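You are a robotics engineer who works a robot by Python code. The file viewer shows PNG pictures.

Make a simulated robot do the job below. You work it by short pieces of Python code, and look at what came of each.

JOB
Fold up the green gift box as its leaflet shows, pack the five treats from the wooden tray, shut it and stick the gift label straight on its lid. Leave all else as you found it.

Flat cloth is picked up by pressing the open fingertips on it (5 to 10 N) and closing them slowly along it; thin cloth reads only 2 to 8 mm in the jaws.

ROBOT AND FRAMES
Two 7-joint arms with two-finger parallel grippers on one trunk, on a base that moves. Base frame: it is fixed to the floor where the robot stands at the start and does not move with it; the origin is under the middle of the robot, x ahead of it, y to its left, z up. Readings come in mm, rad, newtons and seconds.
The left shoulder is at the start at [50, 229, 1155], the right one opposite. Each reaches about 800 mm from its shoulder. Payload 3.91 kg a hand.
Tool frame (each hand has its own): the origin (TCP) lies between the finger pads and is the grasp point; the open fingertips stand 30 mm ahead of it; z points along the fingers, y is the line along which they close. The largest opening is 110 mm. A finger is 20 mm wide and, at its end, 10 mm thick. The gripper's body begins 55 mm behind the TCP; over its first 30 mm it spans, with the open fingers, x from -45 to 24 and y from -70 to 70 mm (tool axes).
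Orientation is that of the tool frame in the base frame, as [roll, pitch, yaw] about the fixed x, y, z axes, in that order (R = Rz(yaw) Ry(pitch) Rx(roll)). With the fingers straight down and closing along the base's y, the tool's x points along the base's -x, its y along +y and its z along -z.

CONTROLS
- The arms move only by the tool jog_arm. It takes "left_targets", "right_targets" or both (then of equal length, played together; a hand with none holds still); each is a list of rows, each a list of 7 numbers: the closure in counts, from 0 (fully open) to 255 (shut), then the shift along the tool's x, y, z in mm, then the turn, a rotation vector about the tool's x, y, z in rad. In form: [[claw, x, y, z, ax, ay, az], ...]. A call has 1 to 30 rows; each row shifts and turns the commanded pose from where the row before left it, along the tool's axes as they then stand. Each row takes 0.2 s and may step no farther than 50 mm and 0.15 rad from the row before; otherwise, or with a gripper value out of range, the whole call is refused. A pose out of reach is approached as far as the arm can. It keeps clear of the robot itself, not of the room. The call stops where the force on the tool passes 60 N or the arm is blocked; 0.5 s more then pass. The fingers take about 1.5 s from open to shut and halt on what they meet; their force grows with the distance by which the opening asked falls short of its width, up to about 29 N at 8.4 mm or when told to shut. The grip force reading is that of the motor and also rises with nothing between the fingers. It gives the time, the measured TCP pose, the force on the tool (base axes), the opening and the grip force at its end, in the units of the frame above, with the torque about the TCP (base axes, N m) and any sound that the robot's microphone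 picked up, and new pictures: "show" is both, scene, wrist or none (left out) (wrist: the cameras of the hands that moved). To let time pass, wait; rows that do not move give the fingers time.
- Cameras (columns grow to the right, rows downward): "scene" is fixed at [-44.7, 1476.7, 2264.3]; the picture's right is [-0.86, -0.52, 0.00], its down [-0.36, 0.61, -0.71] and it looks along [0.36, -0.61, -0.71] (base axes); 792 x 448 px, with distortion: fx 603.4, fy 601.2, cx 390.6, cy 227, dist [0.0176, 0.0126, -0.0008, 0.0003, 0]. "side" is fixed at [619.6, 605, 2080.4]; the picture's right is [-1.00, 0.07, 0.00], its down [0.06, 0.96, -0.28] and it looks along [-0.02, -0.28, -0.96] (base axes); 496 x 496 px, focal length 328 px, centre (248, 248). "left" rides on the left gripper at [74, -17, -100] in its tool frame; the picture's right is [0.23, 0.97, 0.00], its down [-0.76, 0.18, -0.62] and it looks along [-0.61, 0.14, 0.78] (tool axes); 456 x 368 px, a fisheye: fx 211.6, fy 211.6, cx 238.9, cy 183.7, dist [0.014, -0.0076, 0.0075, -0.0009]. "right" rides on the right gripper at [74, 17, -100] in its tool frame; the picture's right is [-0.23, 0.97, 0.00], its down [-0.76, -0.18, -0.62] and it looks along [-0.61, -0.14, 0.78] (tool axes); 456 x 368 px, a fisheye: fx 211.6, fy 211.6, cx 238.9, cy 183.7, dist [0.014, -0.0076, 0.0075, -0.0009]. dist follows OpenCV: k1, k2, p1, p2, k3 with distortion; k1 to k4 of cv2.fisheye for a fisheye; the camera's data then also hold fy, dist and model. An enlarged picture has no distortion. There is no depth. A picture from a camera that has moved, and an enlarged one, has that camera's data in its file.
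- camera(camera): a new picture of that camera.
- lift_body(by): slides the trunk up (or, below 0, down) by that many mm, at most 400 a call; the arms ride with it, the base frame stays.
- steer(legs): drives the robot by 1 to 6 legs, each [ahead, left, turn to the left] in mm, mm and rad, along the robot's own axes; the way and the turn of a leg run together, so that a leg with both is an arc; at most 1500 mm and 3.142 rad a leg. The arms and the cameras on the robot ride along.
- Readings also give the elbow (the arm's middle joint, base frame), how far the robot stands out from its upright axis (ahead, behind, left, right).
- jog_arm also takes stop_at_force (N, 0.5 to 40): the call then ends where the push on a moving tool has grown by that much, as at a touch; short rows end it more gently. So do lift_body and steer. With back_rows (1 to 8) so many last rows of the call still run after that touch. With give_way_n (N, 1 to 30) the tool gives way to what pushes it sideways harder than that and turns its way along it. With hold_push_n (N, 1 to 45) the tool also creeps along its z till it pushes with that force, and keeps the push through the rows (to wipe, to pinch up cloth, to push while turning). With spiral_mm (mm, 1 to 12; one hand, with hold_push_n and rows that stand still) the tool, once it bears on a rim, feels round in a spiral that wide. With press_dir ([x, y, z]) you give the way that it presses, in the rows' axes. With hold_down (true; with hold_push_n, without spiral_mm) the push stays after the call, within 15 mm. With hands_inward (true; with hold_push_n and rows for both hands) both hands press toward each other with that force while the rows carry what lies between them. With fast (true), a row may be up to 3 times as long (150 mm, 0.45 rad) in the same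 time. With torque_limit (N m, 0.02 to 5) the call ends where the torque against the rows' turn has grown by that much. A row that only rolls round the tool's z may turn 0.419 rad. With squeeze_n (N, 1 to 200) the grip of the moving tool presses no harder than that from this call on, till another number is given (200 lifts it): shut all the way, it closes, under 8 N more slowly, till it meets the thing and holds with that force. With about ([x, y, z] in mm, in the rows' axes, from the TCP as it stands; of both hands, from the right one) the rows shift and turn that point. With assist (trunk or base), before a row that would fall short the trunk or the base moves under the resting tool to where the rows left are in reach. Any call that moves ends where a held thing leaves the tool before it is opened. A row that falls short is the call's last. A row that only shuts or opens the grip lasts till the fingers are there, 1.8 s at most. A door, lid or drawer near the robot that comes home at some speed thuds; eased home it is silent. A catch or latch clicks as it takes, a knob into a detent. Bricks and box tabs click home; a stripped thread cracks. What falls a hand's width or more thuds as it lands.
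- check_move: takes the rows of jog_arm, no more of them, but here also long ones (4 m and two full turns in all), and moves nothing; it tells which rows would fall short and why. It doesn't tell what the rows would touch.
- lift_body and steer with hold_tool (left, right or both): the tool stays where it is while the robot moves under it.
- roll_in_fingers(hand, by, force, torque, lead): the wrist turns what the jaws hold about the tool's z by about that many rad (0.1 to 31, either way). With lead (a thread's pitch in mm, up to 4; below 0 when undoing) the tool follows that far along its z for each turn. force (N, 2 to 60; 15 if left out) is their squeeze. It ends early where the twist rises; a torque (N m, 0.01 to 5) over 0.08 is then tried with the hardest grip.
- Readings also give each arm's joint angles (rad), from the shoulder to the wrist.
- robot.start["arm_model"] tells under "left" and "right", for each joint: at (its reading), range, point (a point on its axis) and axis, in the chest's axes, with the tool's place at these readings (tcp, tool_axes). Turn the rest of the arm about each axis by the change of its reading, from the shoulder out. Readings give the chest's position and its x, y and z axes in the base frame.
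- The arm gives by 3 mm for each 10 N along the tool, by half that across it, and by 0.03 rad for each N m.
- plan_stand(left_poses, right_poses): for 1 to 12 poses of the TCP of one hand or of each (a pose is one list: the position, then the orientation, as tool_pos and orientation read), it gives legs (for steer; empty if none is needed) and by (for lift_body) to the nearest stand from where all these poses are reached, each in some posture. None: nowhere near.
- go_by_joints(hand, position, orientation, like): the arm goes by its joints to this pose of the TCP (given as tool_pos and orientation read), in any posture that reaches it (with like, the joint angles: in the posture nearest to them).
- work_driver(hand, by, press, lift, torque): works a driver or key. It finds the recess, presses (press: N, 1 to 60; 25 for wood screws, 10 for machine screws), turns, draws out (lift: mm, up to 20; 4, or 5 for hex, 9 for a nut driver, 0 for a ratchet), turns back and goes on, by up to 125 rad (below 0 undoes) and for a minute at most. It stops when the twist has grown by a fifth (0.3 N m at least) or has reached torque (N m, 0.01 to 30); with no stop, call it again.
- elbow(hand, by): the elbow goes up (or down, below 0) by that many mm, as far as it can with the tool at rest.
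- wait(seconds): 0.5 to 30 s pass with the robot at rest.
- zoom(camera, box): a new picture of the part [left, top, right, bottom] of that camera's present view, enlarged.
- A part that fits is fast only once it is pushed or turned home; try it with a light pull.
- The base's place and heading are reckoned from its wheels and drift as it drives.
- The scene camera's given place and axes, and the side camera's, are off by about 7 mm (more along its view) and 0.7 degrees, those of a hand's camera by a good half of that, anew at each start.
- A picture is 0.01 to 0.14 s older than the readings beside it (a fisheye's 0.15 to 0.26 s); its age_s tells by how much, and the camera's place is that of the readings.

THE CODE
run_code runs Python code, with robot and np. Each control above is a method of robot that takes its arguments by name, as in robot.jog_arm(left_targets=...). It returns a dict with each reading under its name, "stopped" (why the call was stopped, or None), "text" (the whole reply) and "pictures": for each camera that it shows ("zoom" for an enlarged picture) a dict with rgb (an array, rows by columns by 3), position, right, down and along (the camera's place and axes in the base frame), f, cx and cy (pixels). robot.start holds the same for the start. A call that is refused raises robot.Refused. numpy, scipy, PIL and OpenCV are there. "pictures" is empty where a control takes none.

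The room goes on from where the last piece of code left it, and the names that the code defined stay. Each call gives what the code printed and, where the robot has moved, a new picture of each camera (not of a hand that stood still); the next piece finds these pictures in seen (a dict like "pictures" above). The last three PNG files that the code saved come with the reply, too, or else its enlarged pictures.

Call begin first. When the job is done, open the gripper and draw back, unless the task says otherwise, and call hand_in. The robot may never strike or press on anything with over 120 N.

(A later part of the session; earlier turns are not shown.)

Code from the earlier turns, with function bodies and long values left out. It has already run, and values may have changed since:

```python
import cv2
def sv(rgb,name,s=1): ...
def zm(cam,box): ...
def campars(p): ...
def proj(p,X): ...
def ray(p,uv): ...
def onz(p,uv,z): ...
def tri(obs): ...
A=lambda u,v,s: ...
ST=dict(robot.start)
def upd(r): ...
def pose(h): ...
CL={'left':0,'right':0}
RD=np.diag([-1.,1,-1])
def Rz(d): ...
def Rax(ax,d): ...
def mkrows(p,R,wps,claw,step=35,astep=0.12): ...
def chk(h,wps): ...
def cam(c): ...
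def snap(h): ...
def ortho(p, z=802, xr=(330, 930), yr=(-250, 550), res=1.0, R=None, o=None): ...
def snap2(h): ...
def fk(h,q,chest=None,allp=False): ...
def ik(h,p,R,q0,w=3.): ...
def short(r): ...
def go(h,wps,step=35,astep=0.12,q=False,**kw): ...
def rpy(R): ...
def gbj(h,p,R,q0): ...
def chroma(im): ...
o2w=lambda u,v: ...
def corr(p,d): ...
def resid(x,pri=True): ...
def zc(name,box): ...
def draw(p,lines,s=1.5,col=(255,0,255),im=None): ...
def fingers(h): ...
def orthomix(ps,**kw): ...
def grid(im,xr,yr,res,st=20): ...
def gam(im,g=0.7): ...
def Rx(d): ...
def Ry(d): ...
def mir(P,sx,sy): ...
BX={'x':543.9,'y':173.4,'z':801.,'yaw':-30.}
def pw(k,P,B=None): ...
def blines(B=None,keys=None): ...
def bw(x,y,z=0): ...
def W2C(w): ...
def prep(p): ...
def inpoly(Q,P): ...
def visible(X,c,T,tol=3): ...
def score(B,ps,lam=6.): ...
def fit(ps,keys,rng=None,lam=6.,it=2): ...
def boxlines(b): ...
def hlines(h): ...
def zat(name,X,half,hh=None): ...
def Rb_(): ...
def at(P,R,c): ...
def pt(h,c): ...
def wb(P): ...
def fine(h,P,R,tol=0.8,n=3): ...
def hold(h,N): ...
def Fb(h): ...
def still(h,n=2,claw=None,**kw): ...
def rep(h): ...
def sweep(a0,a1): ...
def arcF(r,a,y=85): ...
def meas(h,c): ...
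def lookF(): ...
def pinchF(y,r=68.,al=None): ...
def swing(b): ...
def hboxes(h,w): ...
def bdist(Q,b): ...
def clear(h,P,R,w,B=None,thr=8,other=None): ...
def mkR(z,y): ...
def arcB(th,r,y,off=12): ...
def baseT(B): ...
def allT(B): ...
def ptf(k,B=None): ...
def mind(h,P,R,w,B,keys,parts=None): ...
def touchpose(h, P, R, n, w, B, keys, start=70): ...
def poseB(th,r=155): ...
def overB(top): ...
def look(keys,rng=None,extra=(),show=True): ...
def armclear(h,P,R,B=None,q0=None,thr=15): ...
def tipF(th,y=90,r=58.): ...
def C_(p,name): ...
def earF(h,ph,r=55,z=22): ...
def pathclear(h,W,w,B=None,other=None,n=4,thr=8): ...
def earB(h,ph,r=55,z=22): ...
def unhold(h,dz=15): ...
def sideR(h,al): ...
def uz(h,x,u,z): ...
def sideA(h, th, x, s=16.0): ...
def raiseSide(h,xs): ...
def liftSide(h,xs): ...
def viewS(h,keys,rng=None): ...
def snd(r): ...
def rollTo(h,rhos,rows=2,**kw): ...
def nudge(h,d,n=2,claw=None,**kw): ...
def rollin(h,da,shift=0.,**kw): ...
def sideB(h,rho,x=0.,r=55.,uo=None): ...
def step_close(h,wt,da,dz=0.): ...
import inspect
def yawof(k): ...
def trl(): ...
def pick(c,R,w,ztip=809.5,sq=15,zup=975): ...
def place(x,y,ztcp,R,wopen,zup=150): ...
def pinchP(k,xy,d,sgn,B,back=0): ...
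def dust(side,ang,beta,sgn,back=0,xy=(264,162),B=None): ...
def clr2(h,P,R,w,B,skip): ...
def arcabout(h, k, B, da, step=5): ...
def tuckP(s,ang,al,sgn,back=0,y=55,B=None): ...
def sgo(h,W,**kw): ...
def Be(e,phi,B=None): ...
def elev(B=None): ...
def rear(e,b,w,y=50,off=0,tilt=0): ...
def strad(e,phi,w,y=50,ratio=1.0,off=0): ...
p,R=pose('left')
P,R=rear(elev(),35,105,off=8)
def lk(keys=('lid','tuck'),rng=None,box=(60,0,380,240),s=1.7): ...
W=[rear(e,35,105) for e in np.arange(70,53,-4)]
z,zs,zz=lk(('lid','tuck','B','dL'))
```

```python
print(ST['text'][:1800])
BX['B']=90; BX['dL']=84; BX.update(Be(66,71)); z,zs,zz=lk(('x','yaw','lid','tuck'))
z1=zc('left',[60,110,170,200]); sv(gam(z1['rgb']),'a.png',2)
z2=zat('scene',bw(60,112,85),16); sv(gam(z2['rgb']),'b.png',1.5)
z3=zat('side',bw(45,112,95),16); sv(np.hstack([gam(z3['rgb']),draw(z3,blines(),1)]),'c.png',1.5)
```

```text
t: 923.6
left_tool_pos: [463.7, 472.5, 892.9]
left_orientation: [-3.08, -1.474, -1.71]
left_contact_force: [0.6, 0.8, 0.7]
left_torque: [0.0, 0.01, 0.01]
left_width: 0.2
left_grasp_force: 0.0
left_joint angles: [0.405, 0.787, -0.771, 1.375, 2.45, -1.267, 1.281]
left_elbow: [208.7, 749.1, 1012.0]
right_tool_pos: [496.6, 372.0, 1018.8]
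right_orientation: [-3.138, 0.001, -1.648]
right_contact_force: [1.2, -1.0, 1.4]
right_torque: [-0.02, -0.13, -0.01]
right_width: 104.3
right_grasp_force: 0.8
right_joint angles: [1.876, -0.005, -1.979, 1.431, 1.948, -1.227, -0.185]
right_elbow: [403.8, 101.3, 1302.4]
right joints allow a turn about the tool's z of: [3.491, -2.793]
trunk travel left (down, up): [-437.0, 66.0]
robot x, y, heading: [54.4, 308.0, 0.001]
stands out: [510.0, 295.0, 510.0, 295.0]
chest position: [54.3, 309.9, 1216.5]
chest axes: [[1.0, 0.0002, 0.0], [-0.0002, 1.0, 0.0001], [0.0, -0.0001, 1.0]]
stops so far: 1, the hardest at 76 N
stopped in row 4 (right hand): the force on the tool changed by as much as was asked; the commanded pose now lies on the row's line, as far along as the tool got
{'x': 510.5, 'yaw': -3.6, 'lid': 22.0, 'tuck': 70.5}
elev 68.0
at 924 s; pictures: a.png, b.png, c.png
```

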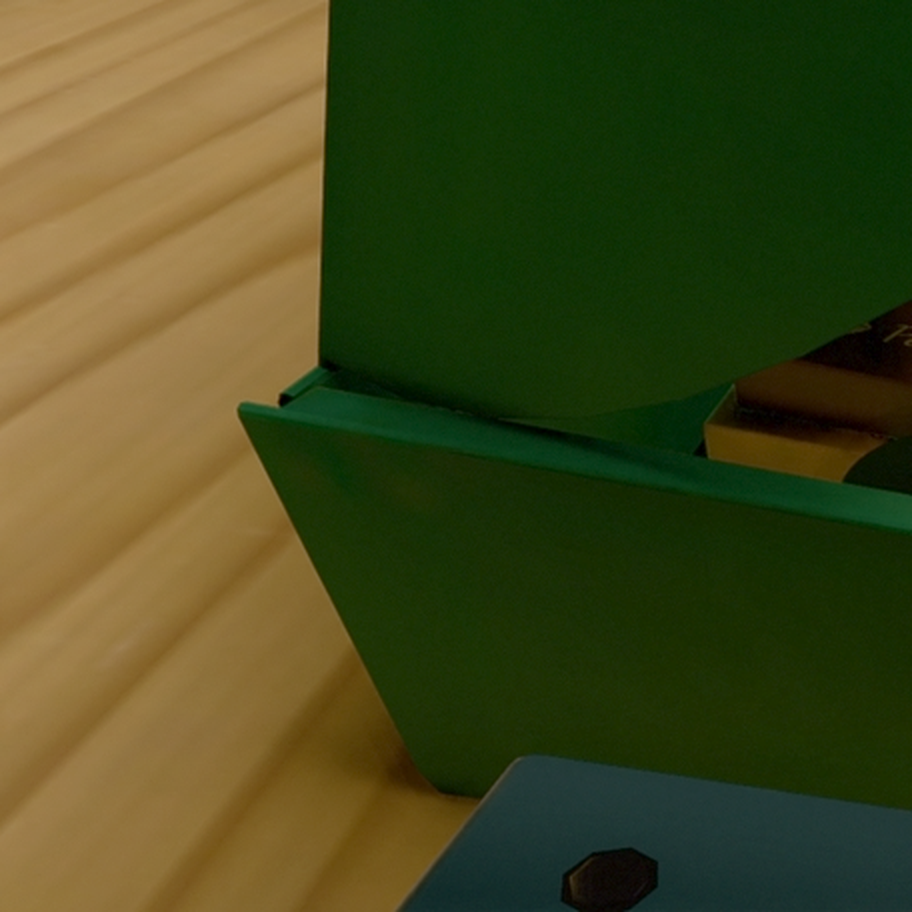

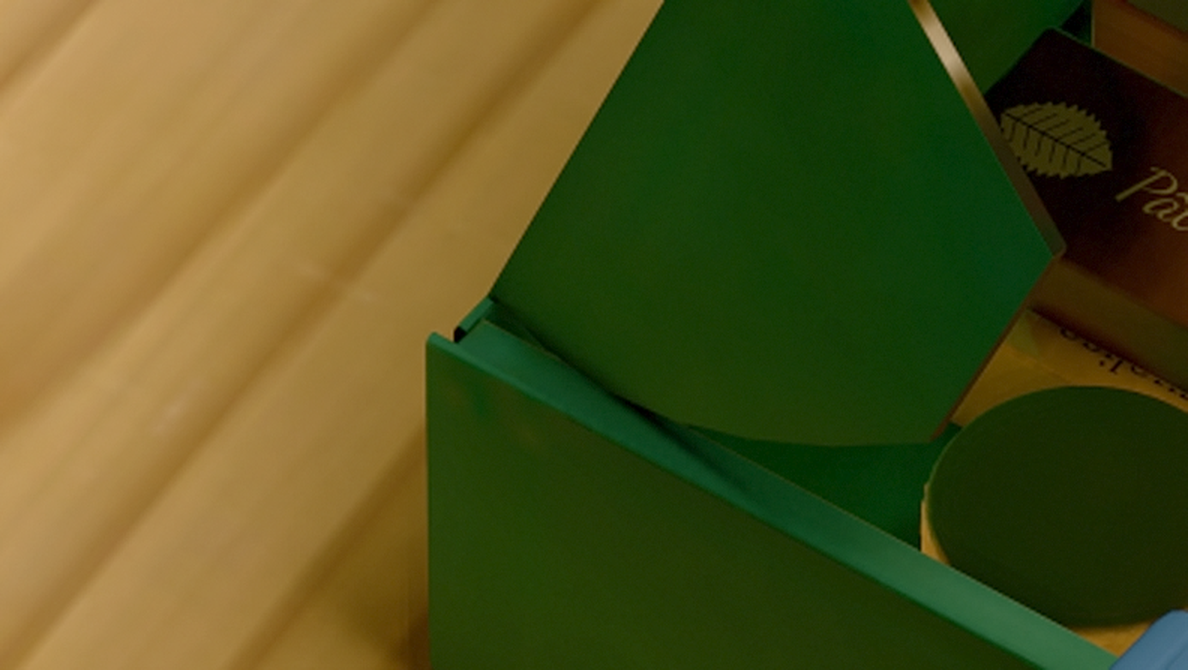

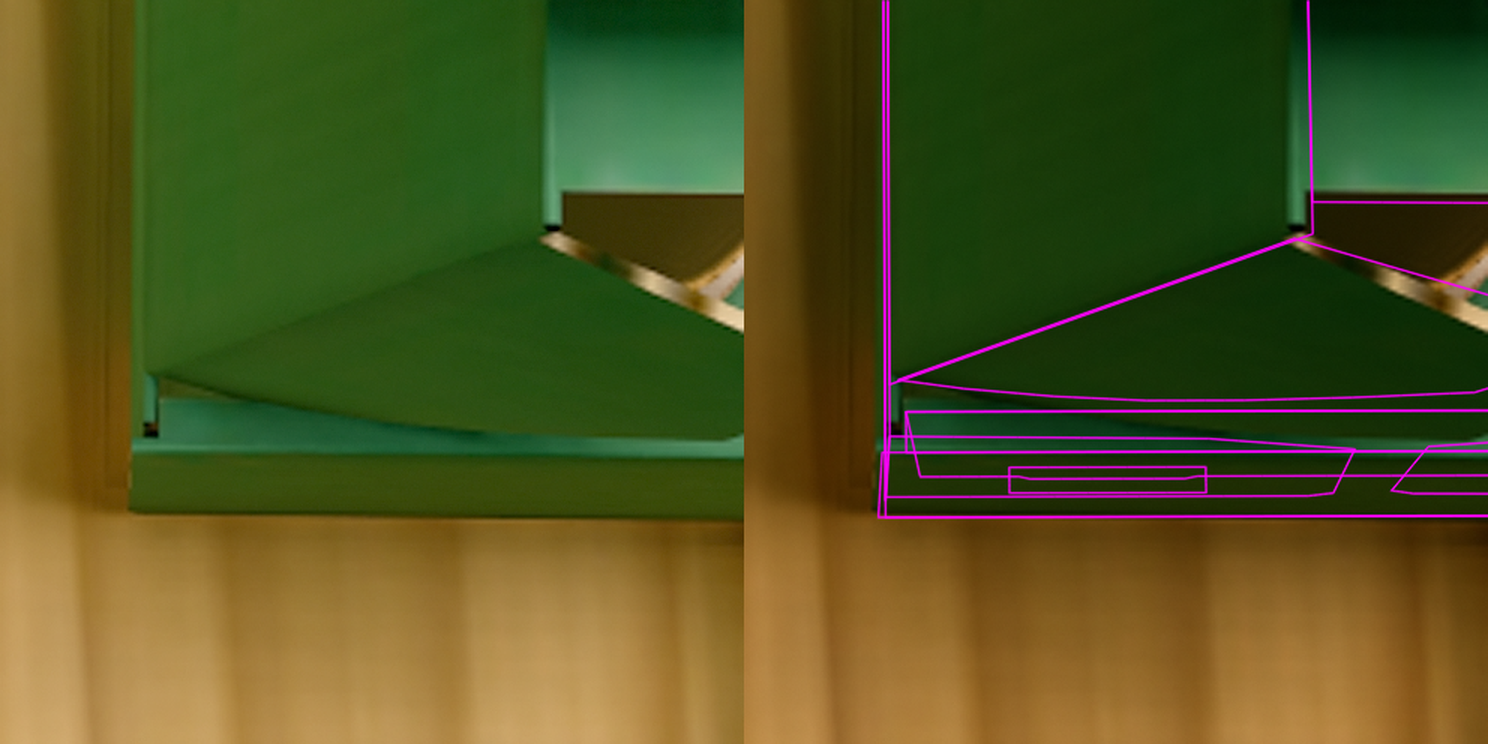

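```python
zs=zat('side',bw(-60,120,85),18); sv(np.hstack([gam(zs['rgb']),draw(zs,blines(),1)]),'a.png',1.5)
z2=zat('scene',bw(-60,120,85),14); sv(gam(z2['rgb']),'b.png',1.4)
z3=zat('side',bw(30,-112,120),24); sv(np.hstack([gam(z3['rgb']),draw(z3,blines(),1)]),'c.png',1.5)
print(wb(pt('left',(-10,0,30))))
```

```text
[-56.55 118.59  80.05]
at 924 s; pictures: a.png, b.png, c.png
```

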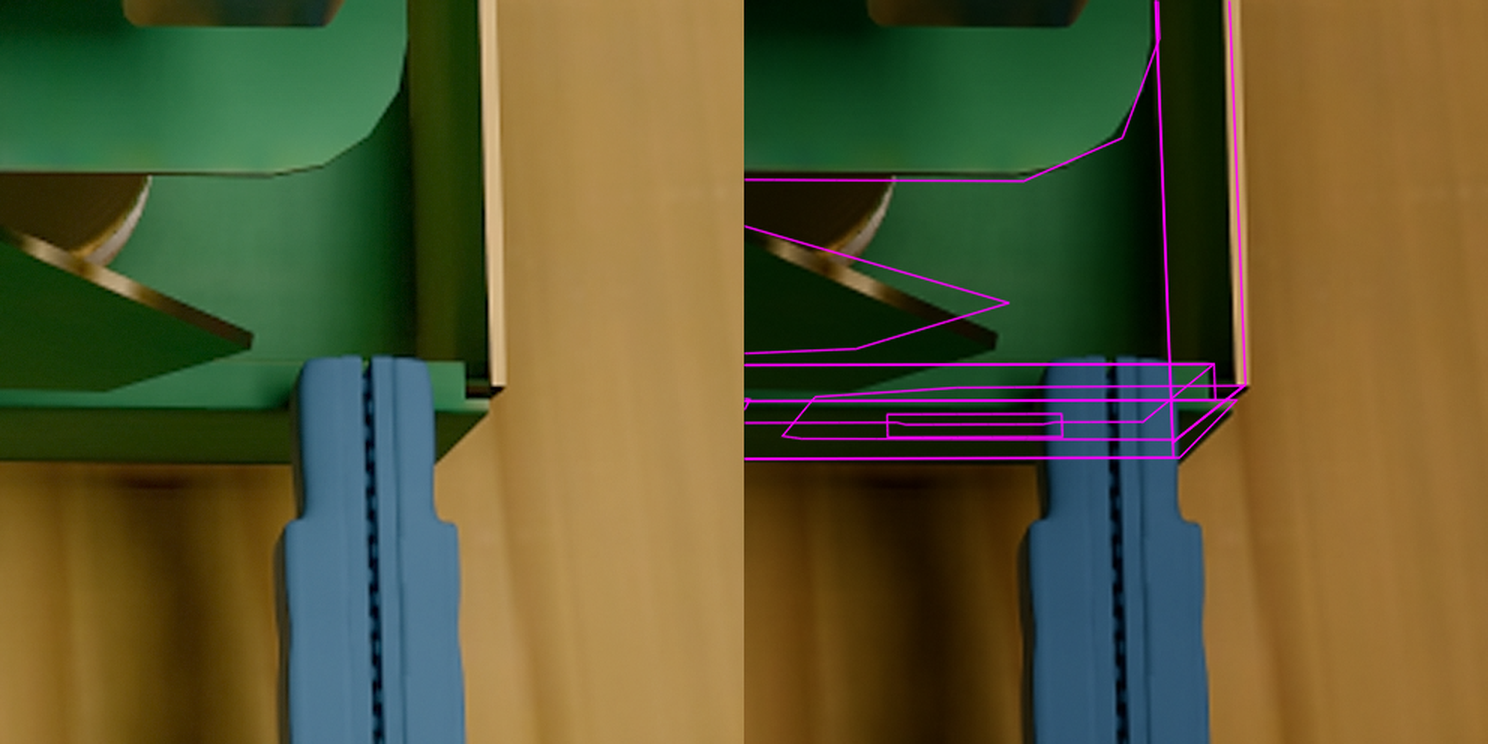

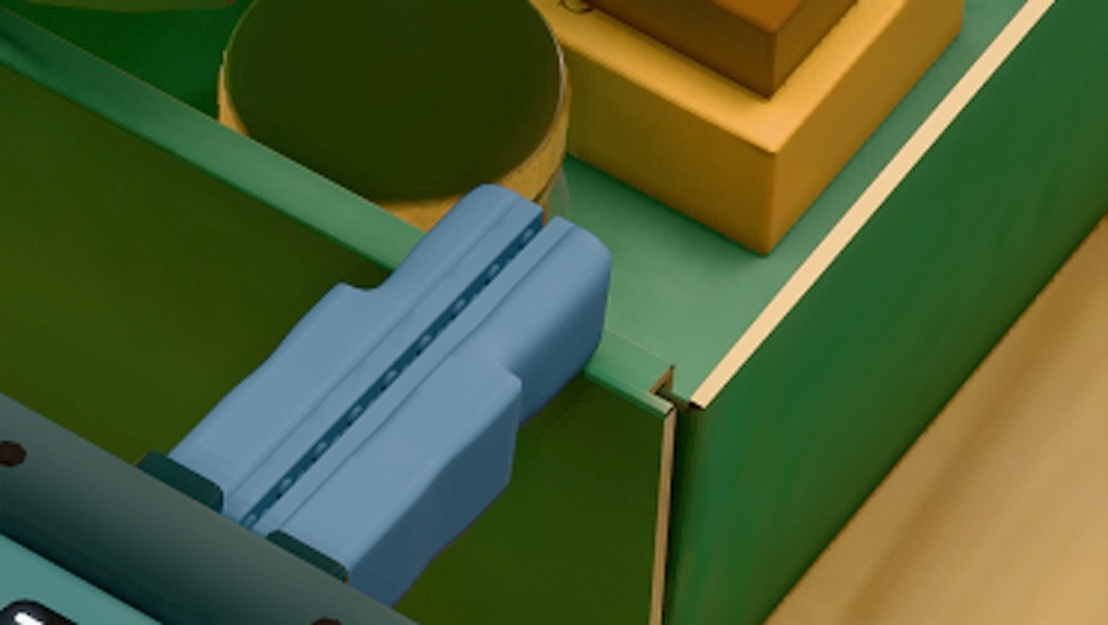

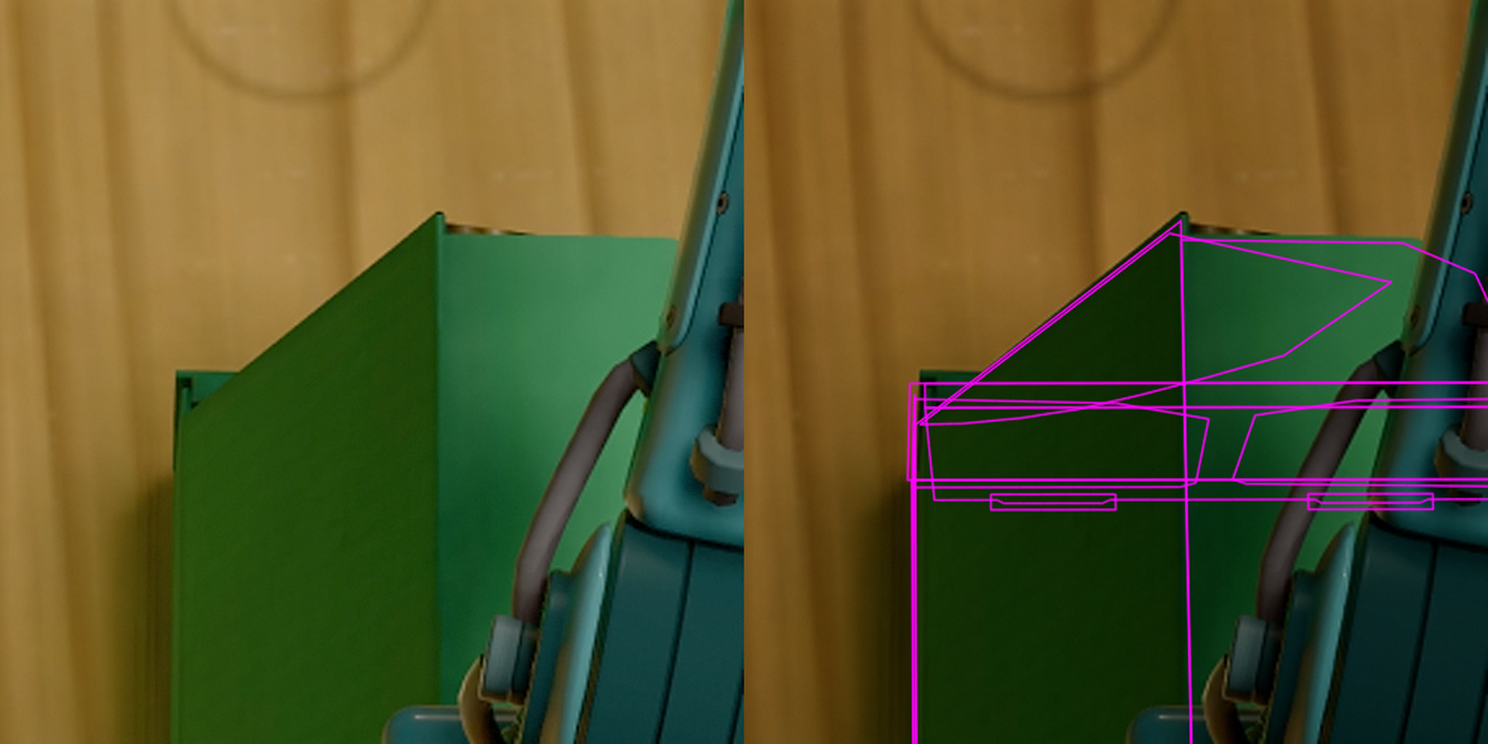

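```python
p,R=pose('right'); sgo('right',[(p+Rb_()@[25,0,6],R),(p+Rb_()@[52,0,12],R)],step=8)
p,R=pose('left'); sgo('left',[(p+[0,0,15],R),(p+Rb_()@[10,45,50],R)])
BX['dL']=80; BX['dR']=81; BX['B']=87; BX['lid']=5
z,zs,zz=lk(('x','y','yaw','lid','tuck','B'),rng={'lid':(0,16,1)})
sv(draw(zz,blines(),1.6),'b.png'); rep('right')
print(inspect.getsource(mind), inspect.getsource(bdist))
```

```text
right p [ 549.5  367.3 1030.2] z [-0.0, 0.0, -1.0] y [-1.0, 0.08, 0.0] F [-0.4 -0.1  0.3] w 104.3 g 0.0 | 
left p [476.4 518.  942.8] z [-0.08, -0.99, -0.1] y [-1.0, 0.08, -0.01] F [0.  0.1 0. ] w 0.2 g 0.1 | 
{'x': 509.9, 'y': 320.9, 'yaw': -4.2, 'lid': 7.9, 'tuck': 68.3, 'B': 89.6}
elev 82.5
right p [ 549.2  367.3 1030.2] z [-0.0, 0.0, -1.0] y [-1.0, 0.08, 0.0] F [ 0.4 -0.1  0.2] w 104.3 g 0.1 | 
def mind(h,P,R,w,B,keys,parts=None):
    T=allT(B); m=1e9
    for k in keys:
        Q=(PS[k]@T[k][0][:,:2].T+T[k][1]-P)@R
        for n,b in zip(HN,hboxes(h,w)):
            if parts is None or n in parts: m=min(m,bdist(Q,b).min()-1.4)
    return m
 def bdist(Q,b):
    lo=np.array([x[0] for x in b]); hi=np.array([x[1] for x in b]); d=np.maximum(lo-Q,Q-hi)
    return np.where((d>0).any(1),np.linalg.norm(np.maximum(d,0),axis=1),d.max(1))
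at 926 s; pictures: scene, right, left, side, a.png, b.png
```

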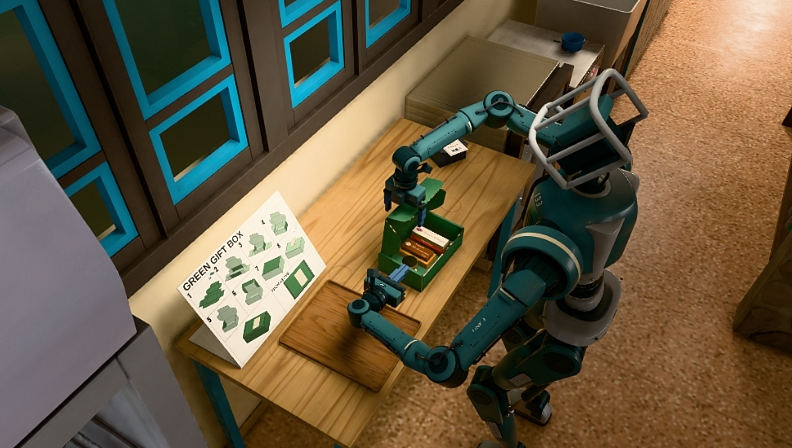

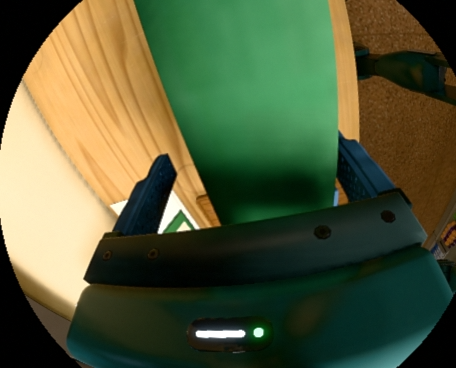

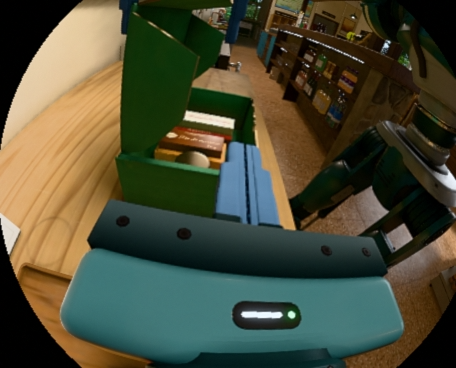

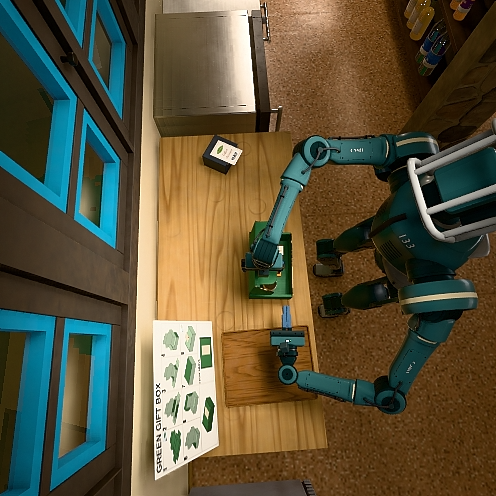

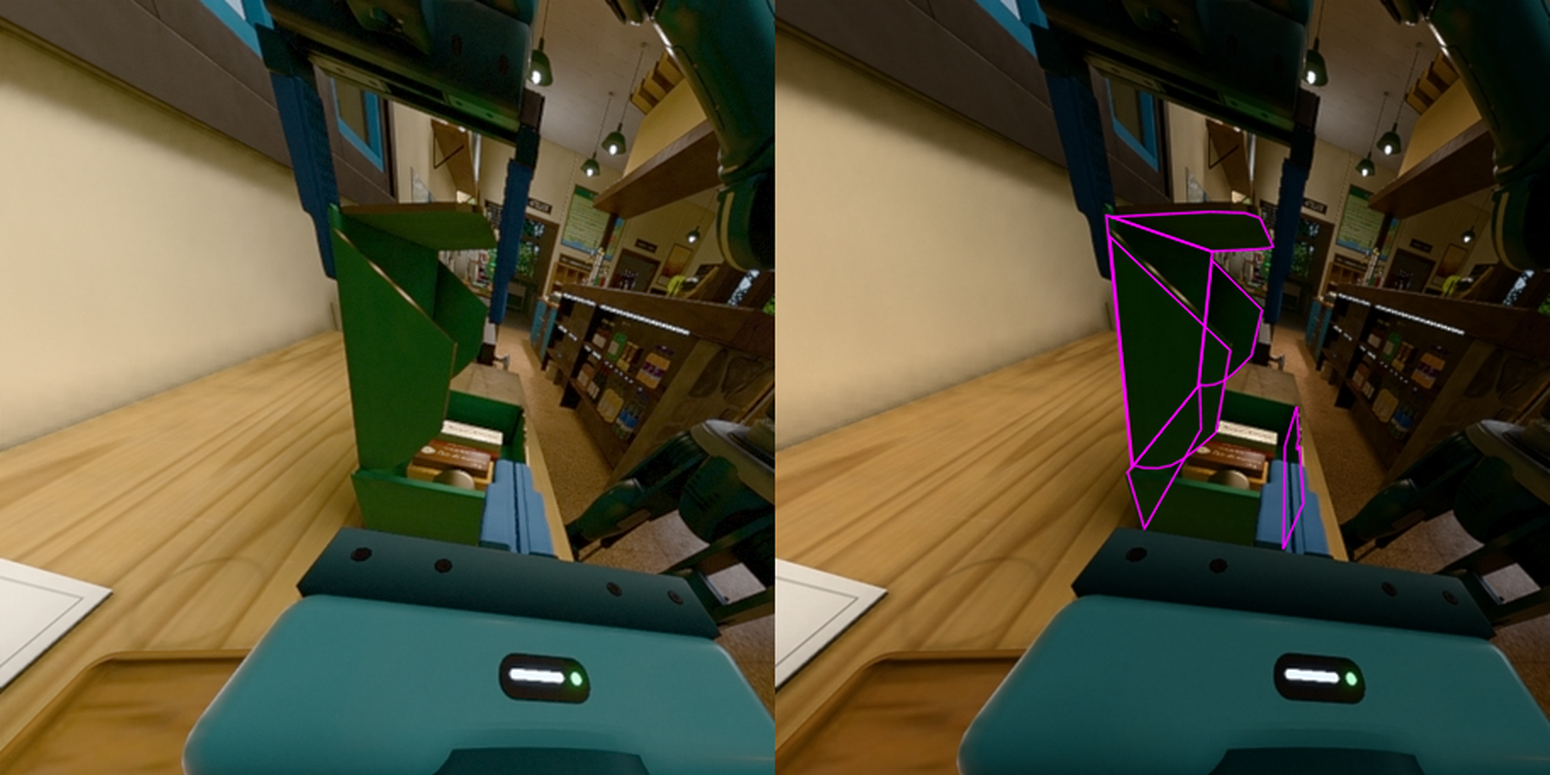

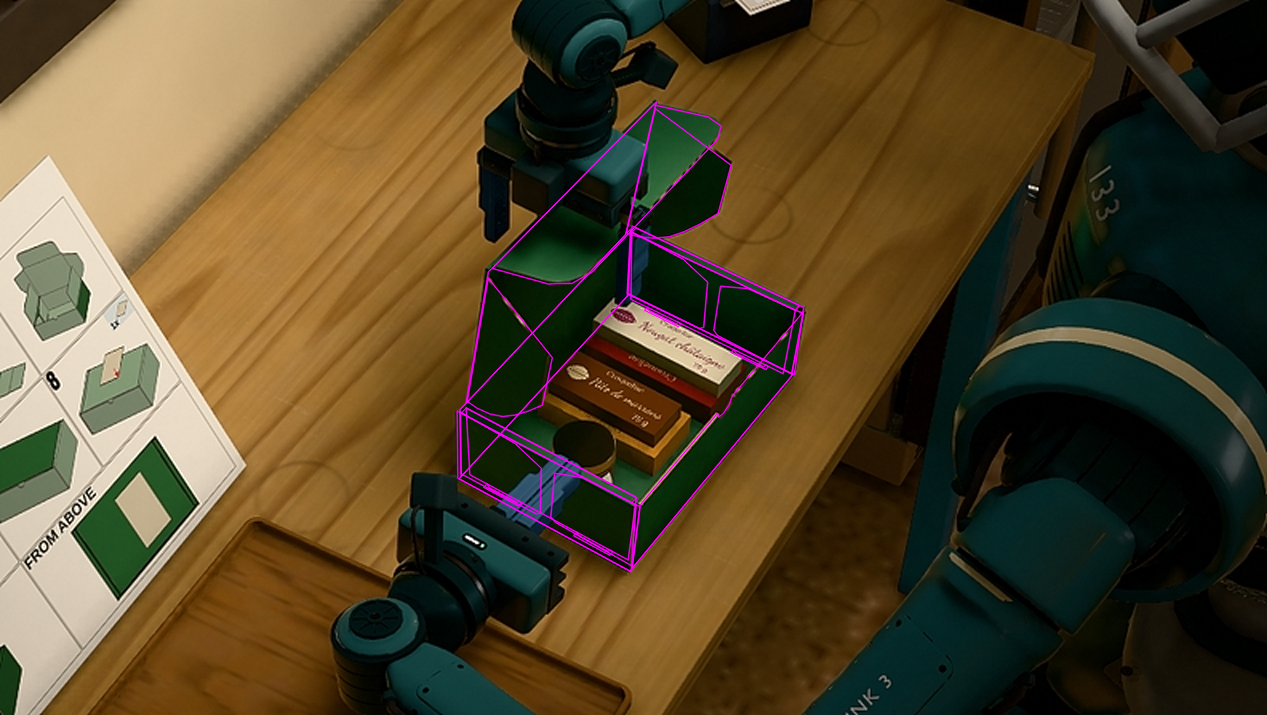

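```python
def corner(e,out=0,w=70):
    B=Be(80,70); B['dR']=94
    R=Rb_()@Rz(135)@RD
    a=wb(pw('lid',[(157.7+100,-63,-1.4)],B)[0]); yr=-113.4+49.5*np.sin(np.radians(4))
    c=bw(a[0],yr+w/np.sqrt(2),a[2])
    P=c-R@np.array([-10,-w/2,30.])+R[:,0]*out
    o=pw('lid',[(157.7,0)],B)[0]; Q=cv2.Rodrigues(Rb_()[:,1]*np.radians(e-80))[0]
    return o+Q@(P-o),Q@R
def lflap(e,out=0):
    B=Be(e,70); B['dL']=90; c=wb(pw('dL',[(157.7+108,112+45)],B)[0])
    R=Rb_()@mkR((0,-np.cos(np.radians(6)),-np.sin(np.radians(6))),(-1,0,0))
    return at(bw(c[0],112+out,c[2]),R,(0,0,30))
def go2(WL,WR,**kw):
    rl,CL['left']=mkrows(*pose('left'),WL,CL['left'],50,0.15); rr,CL['right']=mkrows(*pose('right'),WR,CL['right'],50,0.15)
    assert len(rl)==len(rr),(len(rl),len(rr))
    r=upd(robot.jog_arm(left_targets=rl,right_targets=rr,**kw)); rep('left'); rep('right'); return r
for e in (80,65,50,36):
    B=Be(e,70); B['dL']=B['dR']=94 if e>60 else 89
    print(e,'R',clear('right',*corner(e),70,B),armclear('right',*corner(e),B),'| L',clear('left',*lflap(e),0,B))
p,R=pose('right'); P0,R0=corner(80,26)
W=[(p+[-4,0,80],R),(P0+[0,0,100],R0,W2C(70)),(P0,R0)]
pathclear('right',W,104); chk('right',W+[corner(e) for e in (80,65,50,36)])
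sgo('right',W); fine('right',P0,R0)
WL=[lflap(80,45),lflap(80,20)]; pathclear('left',WL,0); sgo('left',WL); fine('left',*lflap(80,20))
z=zc('right',[100,0,400,240]); sv(np.hstack([gam(z['rgb']),draw(z,blines(),1)]),'a.png',1.7)
```

```text
80 R tip-/lid:1 fin-/lid:5 fin+/tuck:1 tip+/dR:-0 fin+/dR:1  | L tip+/dL:1 tip-/dL:0
65 R tip-/lid:1 fin-/lid:5 fin+/tuck:1 tip+/dR:-0 fin+/dR:1  | L tip+/dL:1 tip-/dL:1
50 R tip-/lid:1 fin-/lid:5 fin+/tuck:1 tip+/dR:-3 fin+/dR:-2  | L tip+/dL:-3 tip-/dL:-3
36 R tip-/lid:1 fin-/lid:5 fin+/tuck:1 tip+/dR:-3 fin+/dR:-2  | L tip+/dL:-3 tip-/dL:-3
 seg 0 0.25 tip+/tuck:8 fin+/tuck:6
 seg 0 0.5 tip+/tuck:7
every row is in reach
right p [ 564.6  206.7 1008.4] z [-0.0, 0.0, -1.0] y [-0.76, -0.65, 0.0] F [-0.2  0.4  0.5] w 70.6 g 0.1 | 
 seg 1 1.0 tip+/dL:7
left p [538.  480.7 984. ] z [-0.07, -0.99, -0.1] y [-1.0, 0.07, 0.0] F [-0.8  0.3  0.7] w 0.2 g 0.0 |
at 936 s; pictures: scene, right, left, side, a.png
```

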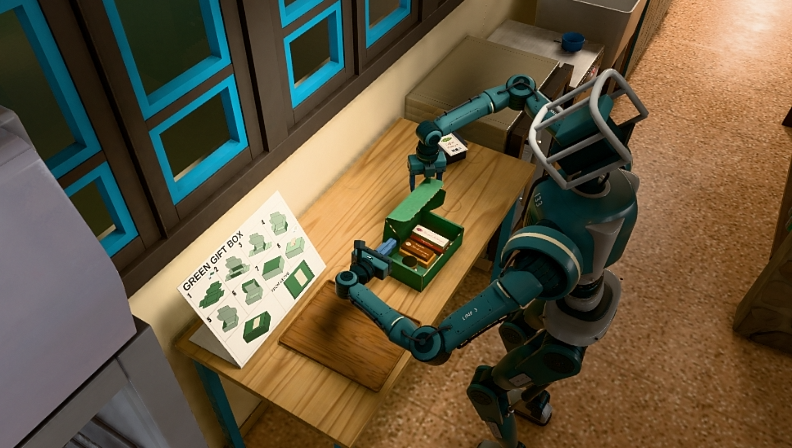

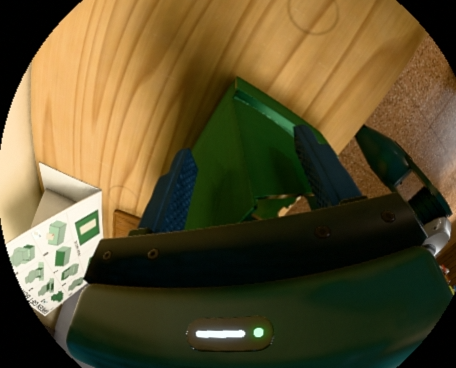

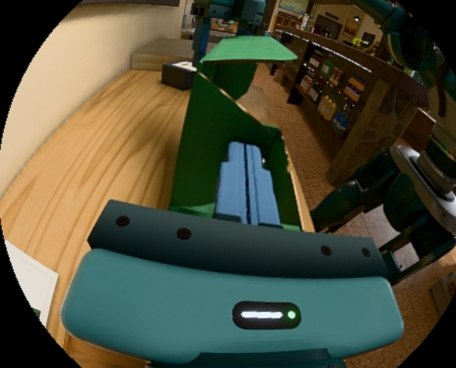

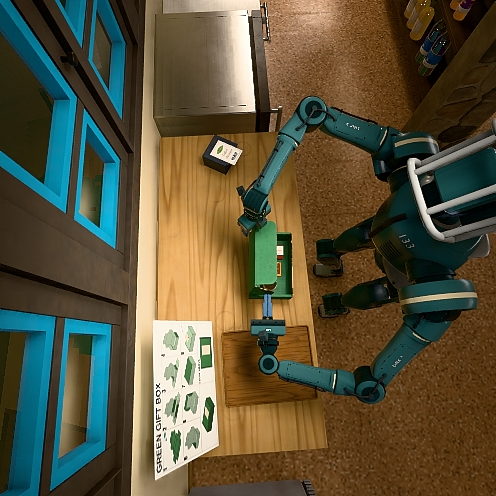

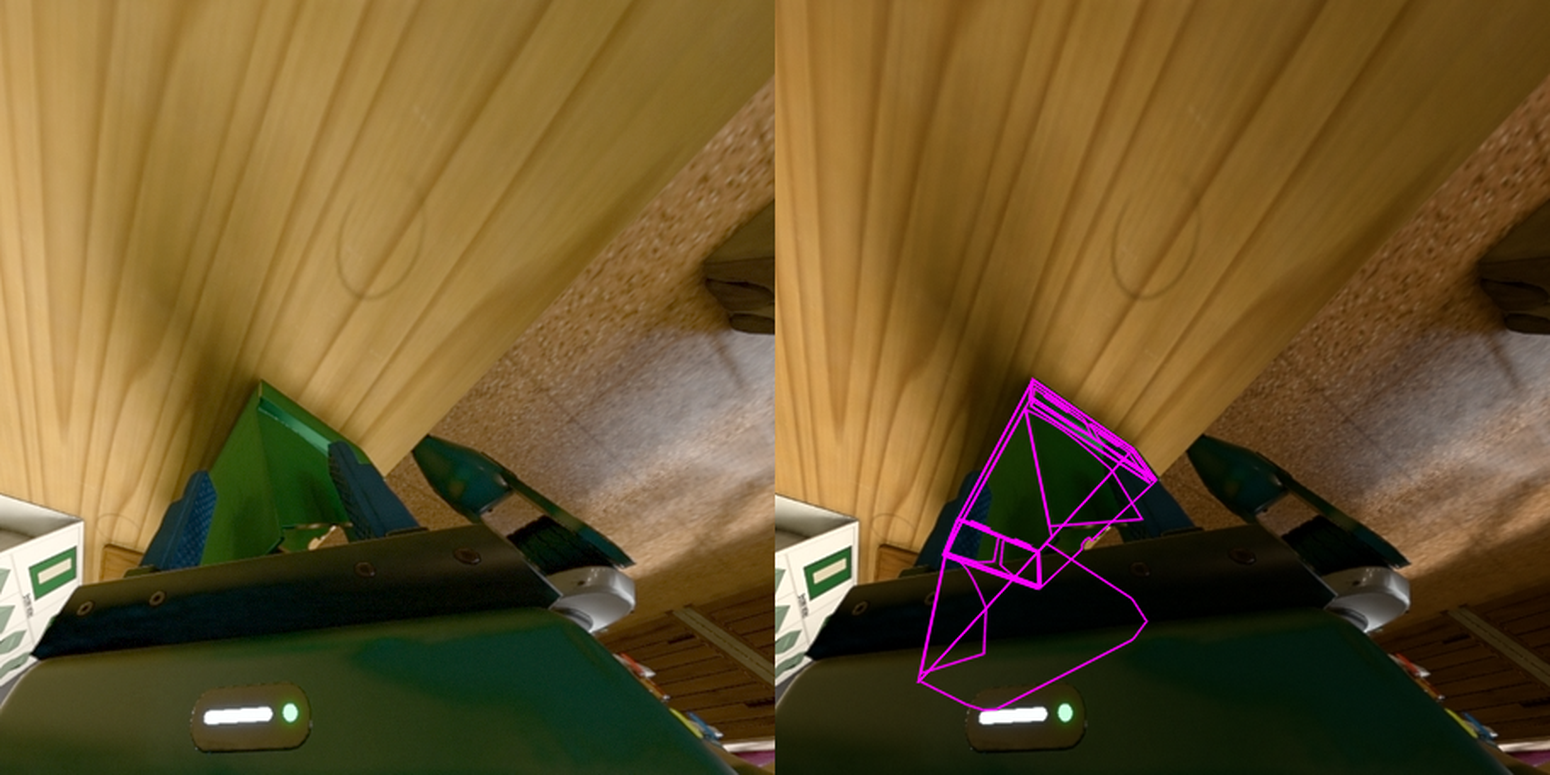

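```python
go2([lflap(80,o) for o in (15,10,5,0,0)],[corner(80,o) for o in (20,13,7,1.5,1.5)])
zs=zat('side',bw(30,0,130),55); zz=zat('scene',bw(30,0,130),65)
es=np.arange(77,67,-3)
go2([lflap(e) for e in es],[corner(e,1.5) for e in es])
BX.update(Be(68,70)); BX['dL']=BX['dR']=92
z=zc('right',[170,30,350,210]); look(['x','y','yaw','lid'],extra=[z],show=False); print(elev())
sv(np.hstack([gam(z['rgb']),draw(z,blines(keys=['lid','dR','rR']),1)]),'a.png',1.7)
z3=zat('side',bw(45,112,95),18); sv(np.hstack([gam(z3['rgb']),draw(z3,blines(keys=['lid','dL','rL']),1)]),'b.png',1.5)
```

```text
left p [538.4 461.6 980.9] z [-0.07, -0.99, -0.1] y [-1.0, 0.07, -0.0] F [-0.4  0.5  0.5] w 0.2 g 0.9 | 
right p [ 550.   225.2 1009.4] z [0.0, -0.0, -1.0] y [-0.76, -0.65, -0.0] F [-1.  -0.6 -0.8] w 70.5 g 0.3 | 
left p [517.7 462.7 967.2] z [-0.08, -0.99, -0.1] y [-1.0, 0.08, -0.0] F [-0.9  1.2  0.4] w 0.1 g 0.1 | 
right p [526.8 226.1 998.4] z [0.21, -0.01, -0.98] y [-0.74, -0.65, -0.15] F [ 1.9 -1.3  1.5] w 70.5 g 1.2 | 
{'x': 509.3, 'y': 319.5, 'yaw': -4.3, 'lid': 18.2}
72.18250018625538
at 938 s; pictures: scene, right, left, side, a.png, b.png
```

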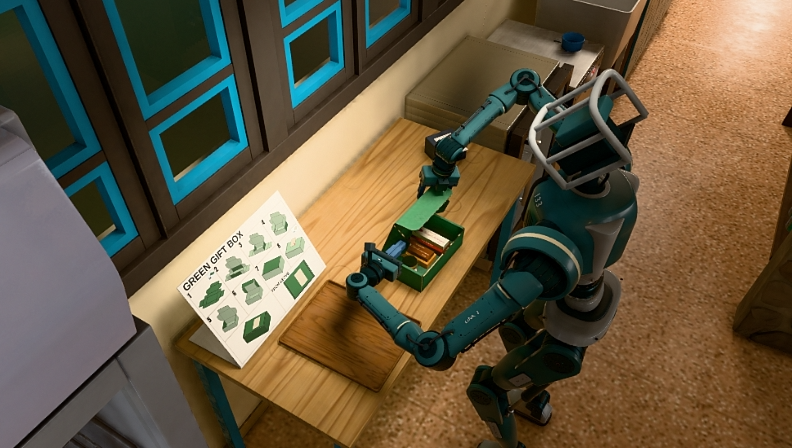

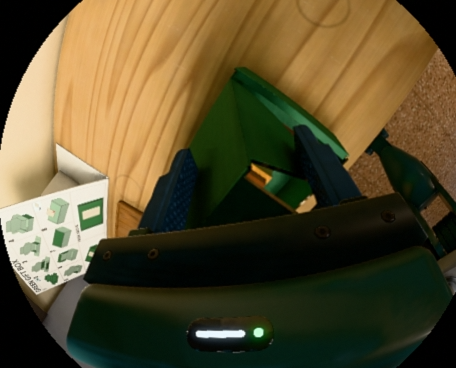

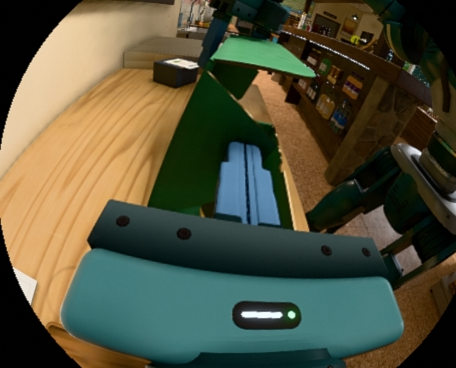

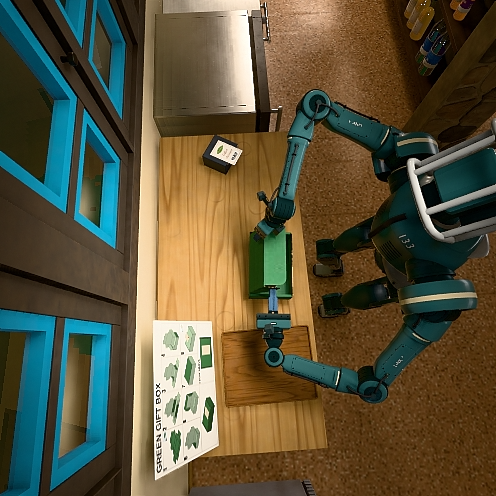

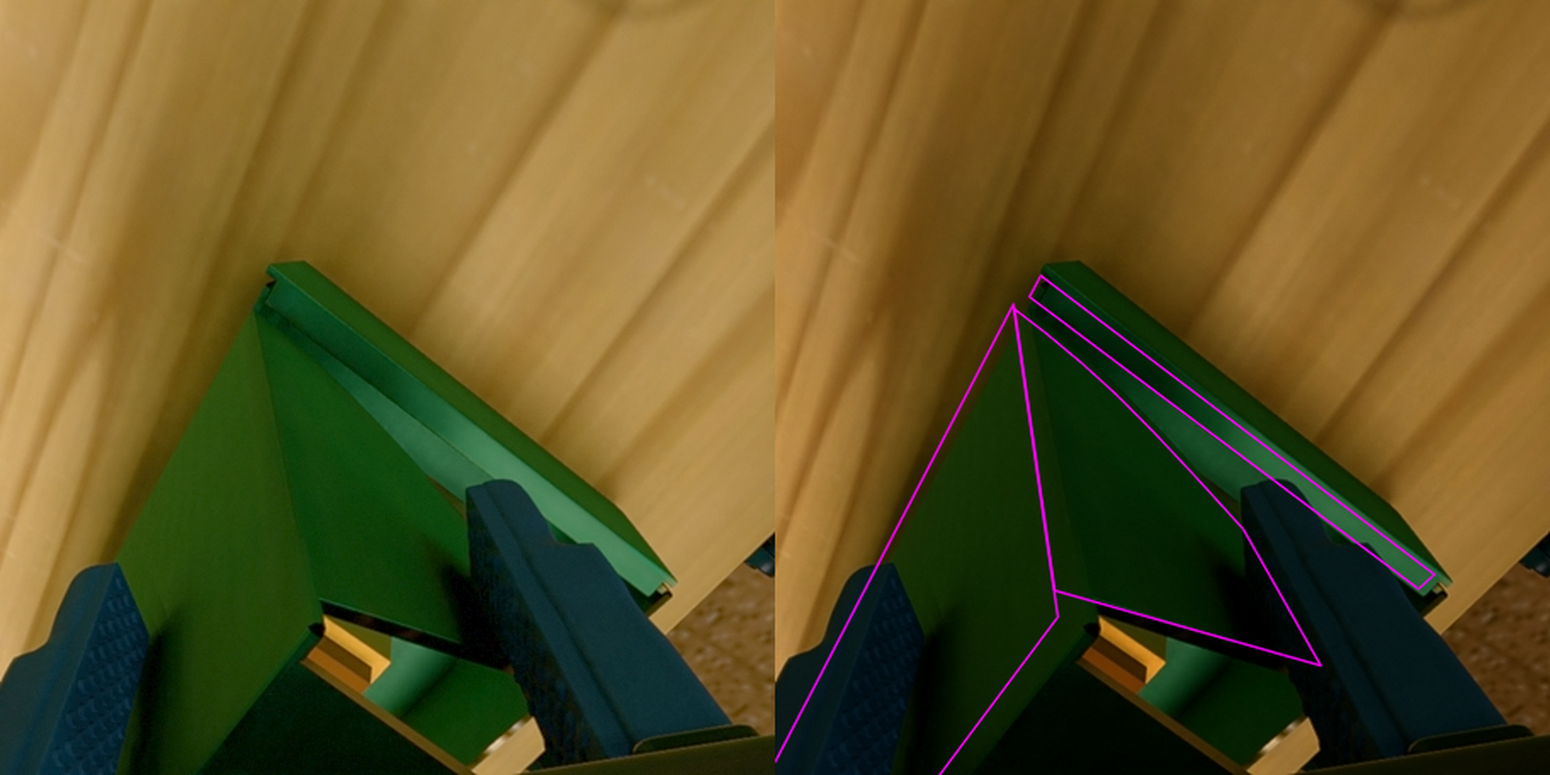

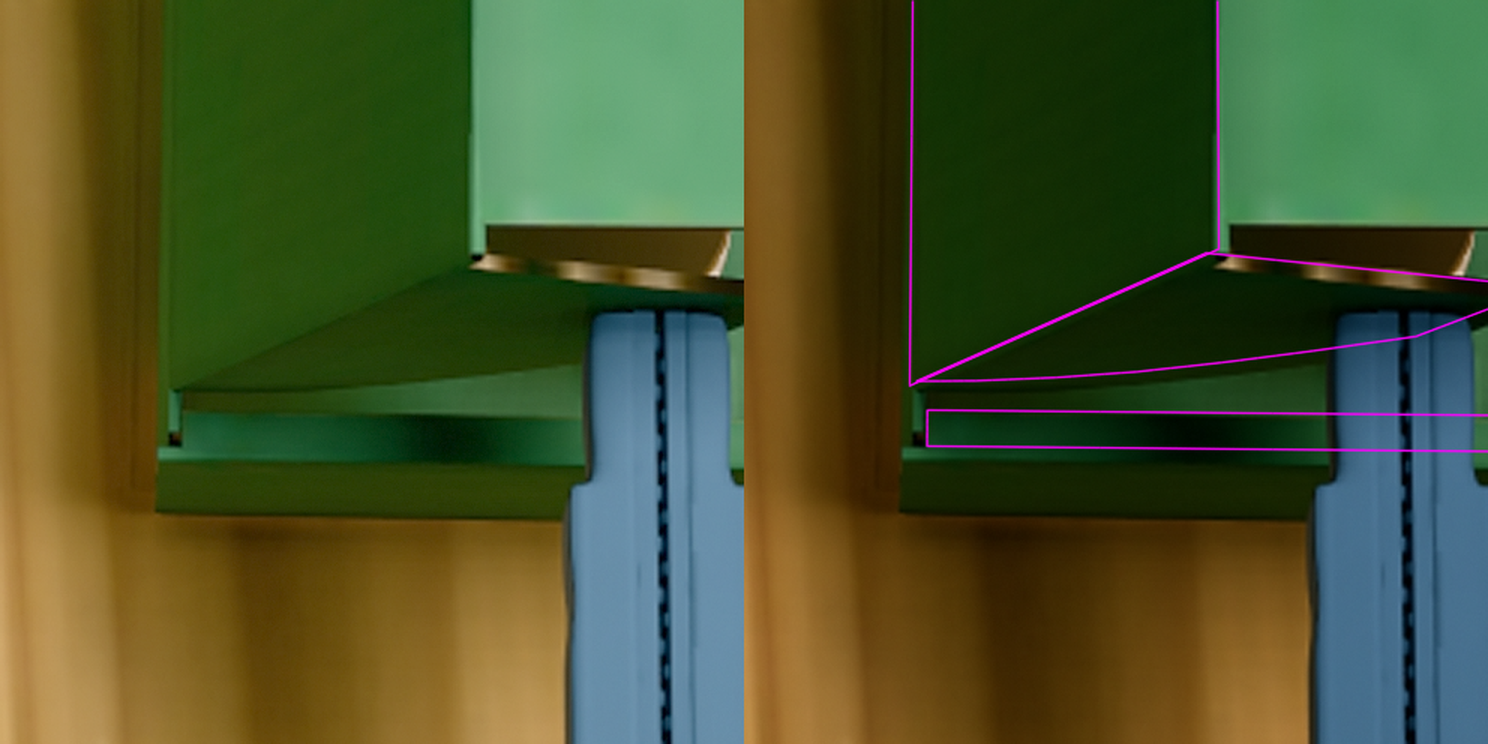

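```python
BX.update(x=509.9,y=320.9,yaw=-4.2,B=89.6)
es=np.arange(65,51,-3)
go2([lflap(e) for e in es],[corner(e,1.5) for e in es])
if max(np.abs(ST['right_contact_force']))<5:
    es=np.arange(50,34,-3)
    go2([lflap(e,1.5) for e in es],[corner(e,1.5) for e in es])
BX.update(Be(37,70)); BX['dL']=BX['dR']=91
zs,zz=look(['x','y','yaw','lid','tuck'],show=False); print(elev())
sv(draw(zz,blines(),1.6),'a.png')
z=zc('right',[150,20,380,220]); sv(np.hstack([gam(z['rgb']),draw(z,blines(keys=['lid','dR','rR']),1)]),'b.png',1.7)
```

```text
left p [497.7 462.8 941.7] z [-0.07, -0.99, -0.1] y [-1.0, 0.07, -0.0] F [ 0.2  0.6 -0.8] w 0.2 g 0.1 | 
right p [495.1 226.6 981.4] z [0.45, -0.04, -0.89] y [-0.68, -0.66, -0.32] F [ 1.5 -1.4  2.8] w 70.6 g 0.7 | 
left p [486.5 468.1 908. ] z [-0.07, -0.99, -0.1] y [-1.0, 0.07, -0.0] F [ 0.4  0.2 -0.7] w 0.2 g 0.1 | 
right p [468.5 231.3 949. ] z [0.71, -0.05, -0.71] y [-0.55, -0.67, -0.5] F [ 0.6 -0.1  3.9] w 70.6 g 1.4 | 
{'x': 506.1, 'y': 319.6, 'yaw': -4.9, 'lid': 51.6, 'tuck': 69.1}
38.774516569135415
at 942 s; pictures: scene, right, left, side, a.png, b.png
```

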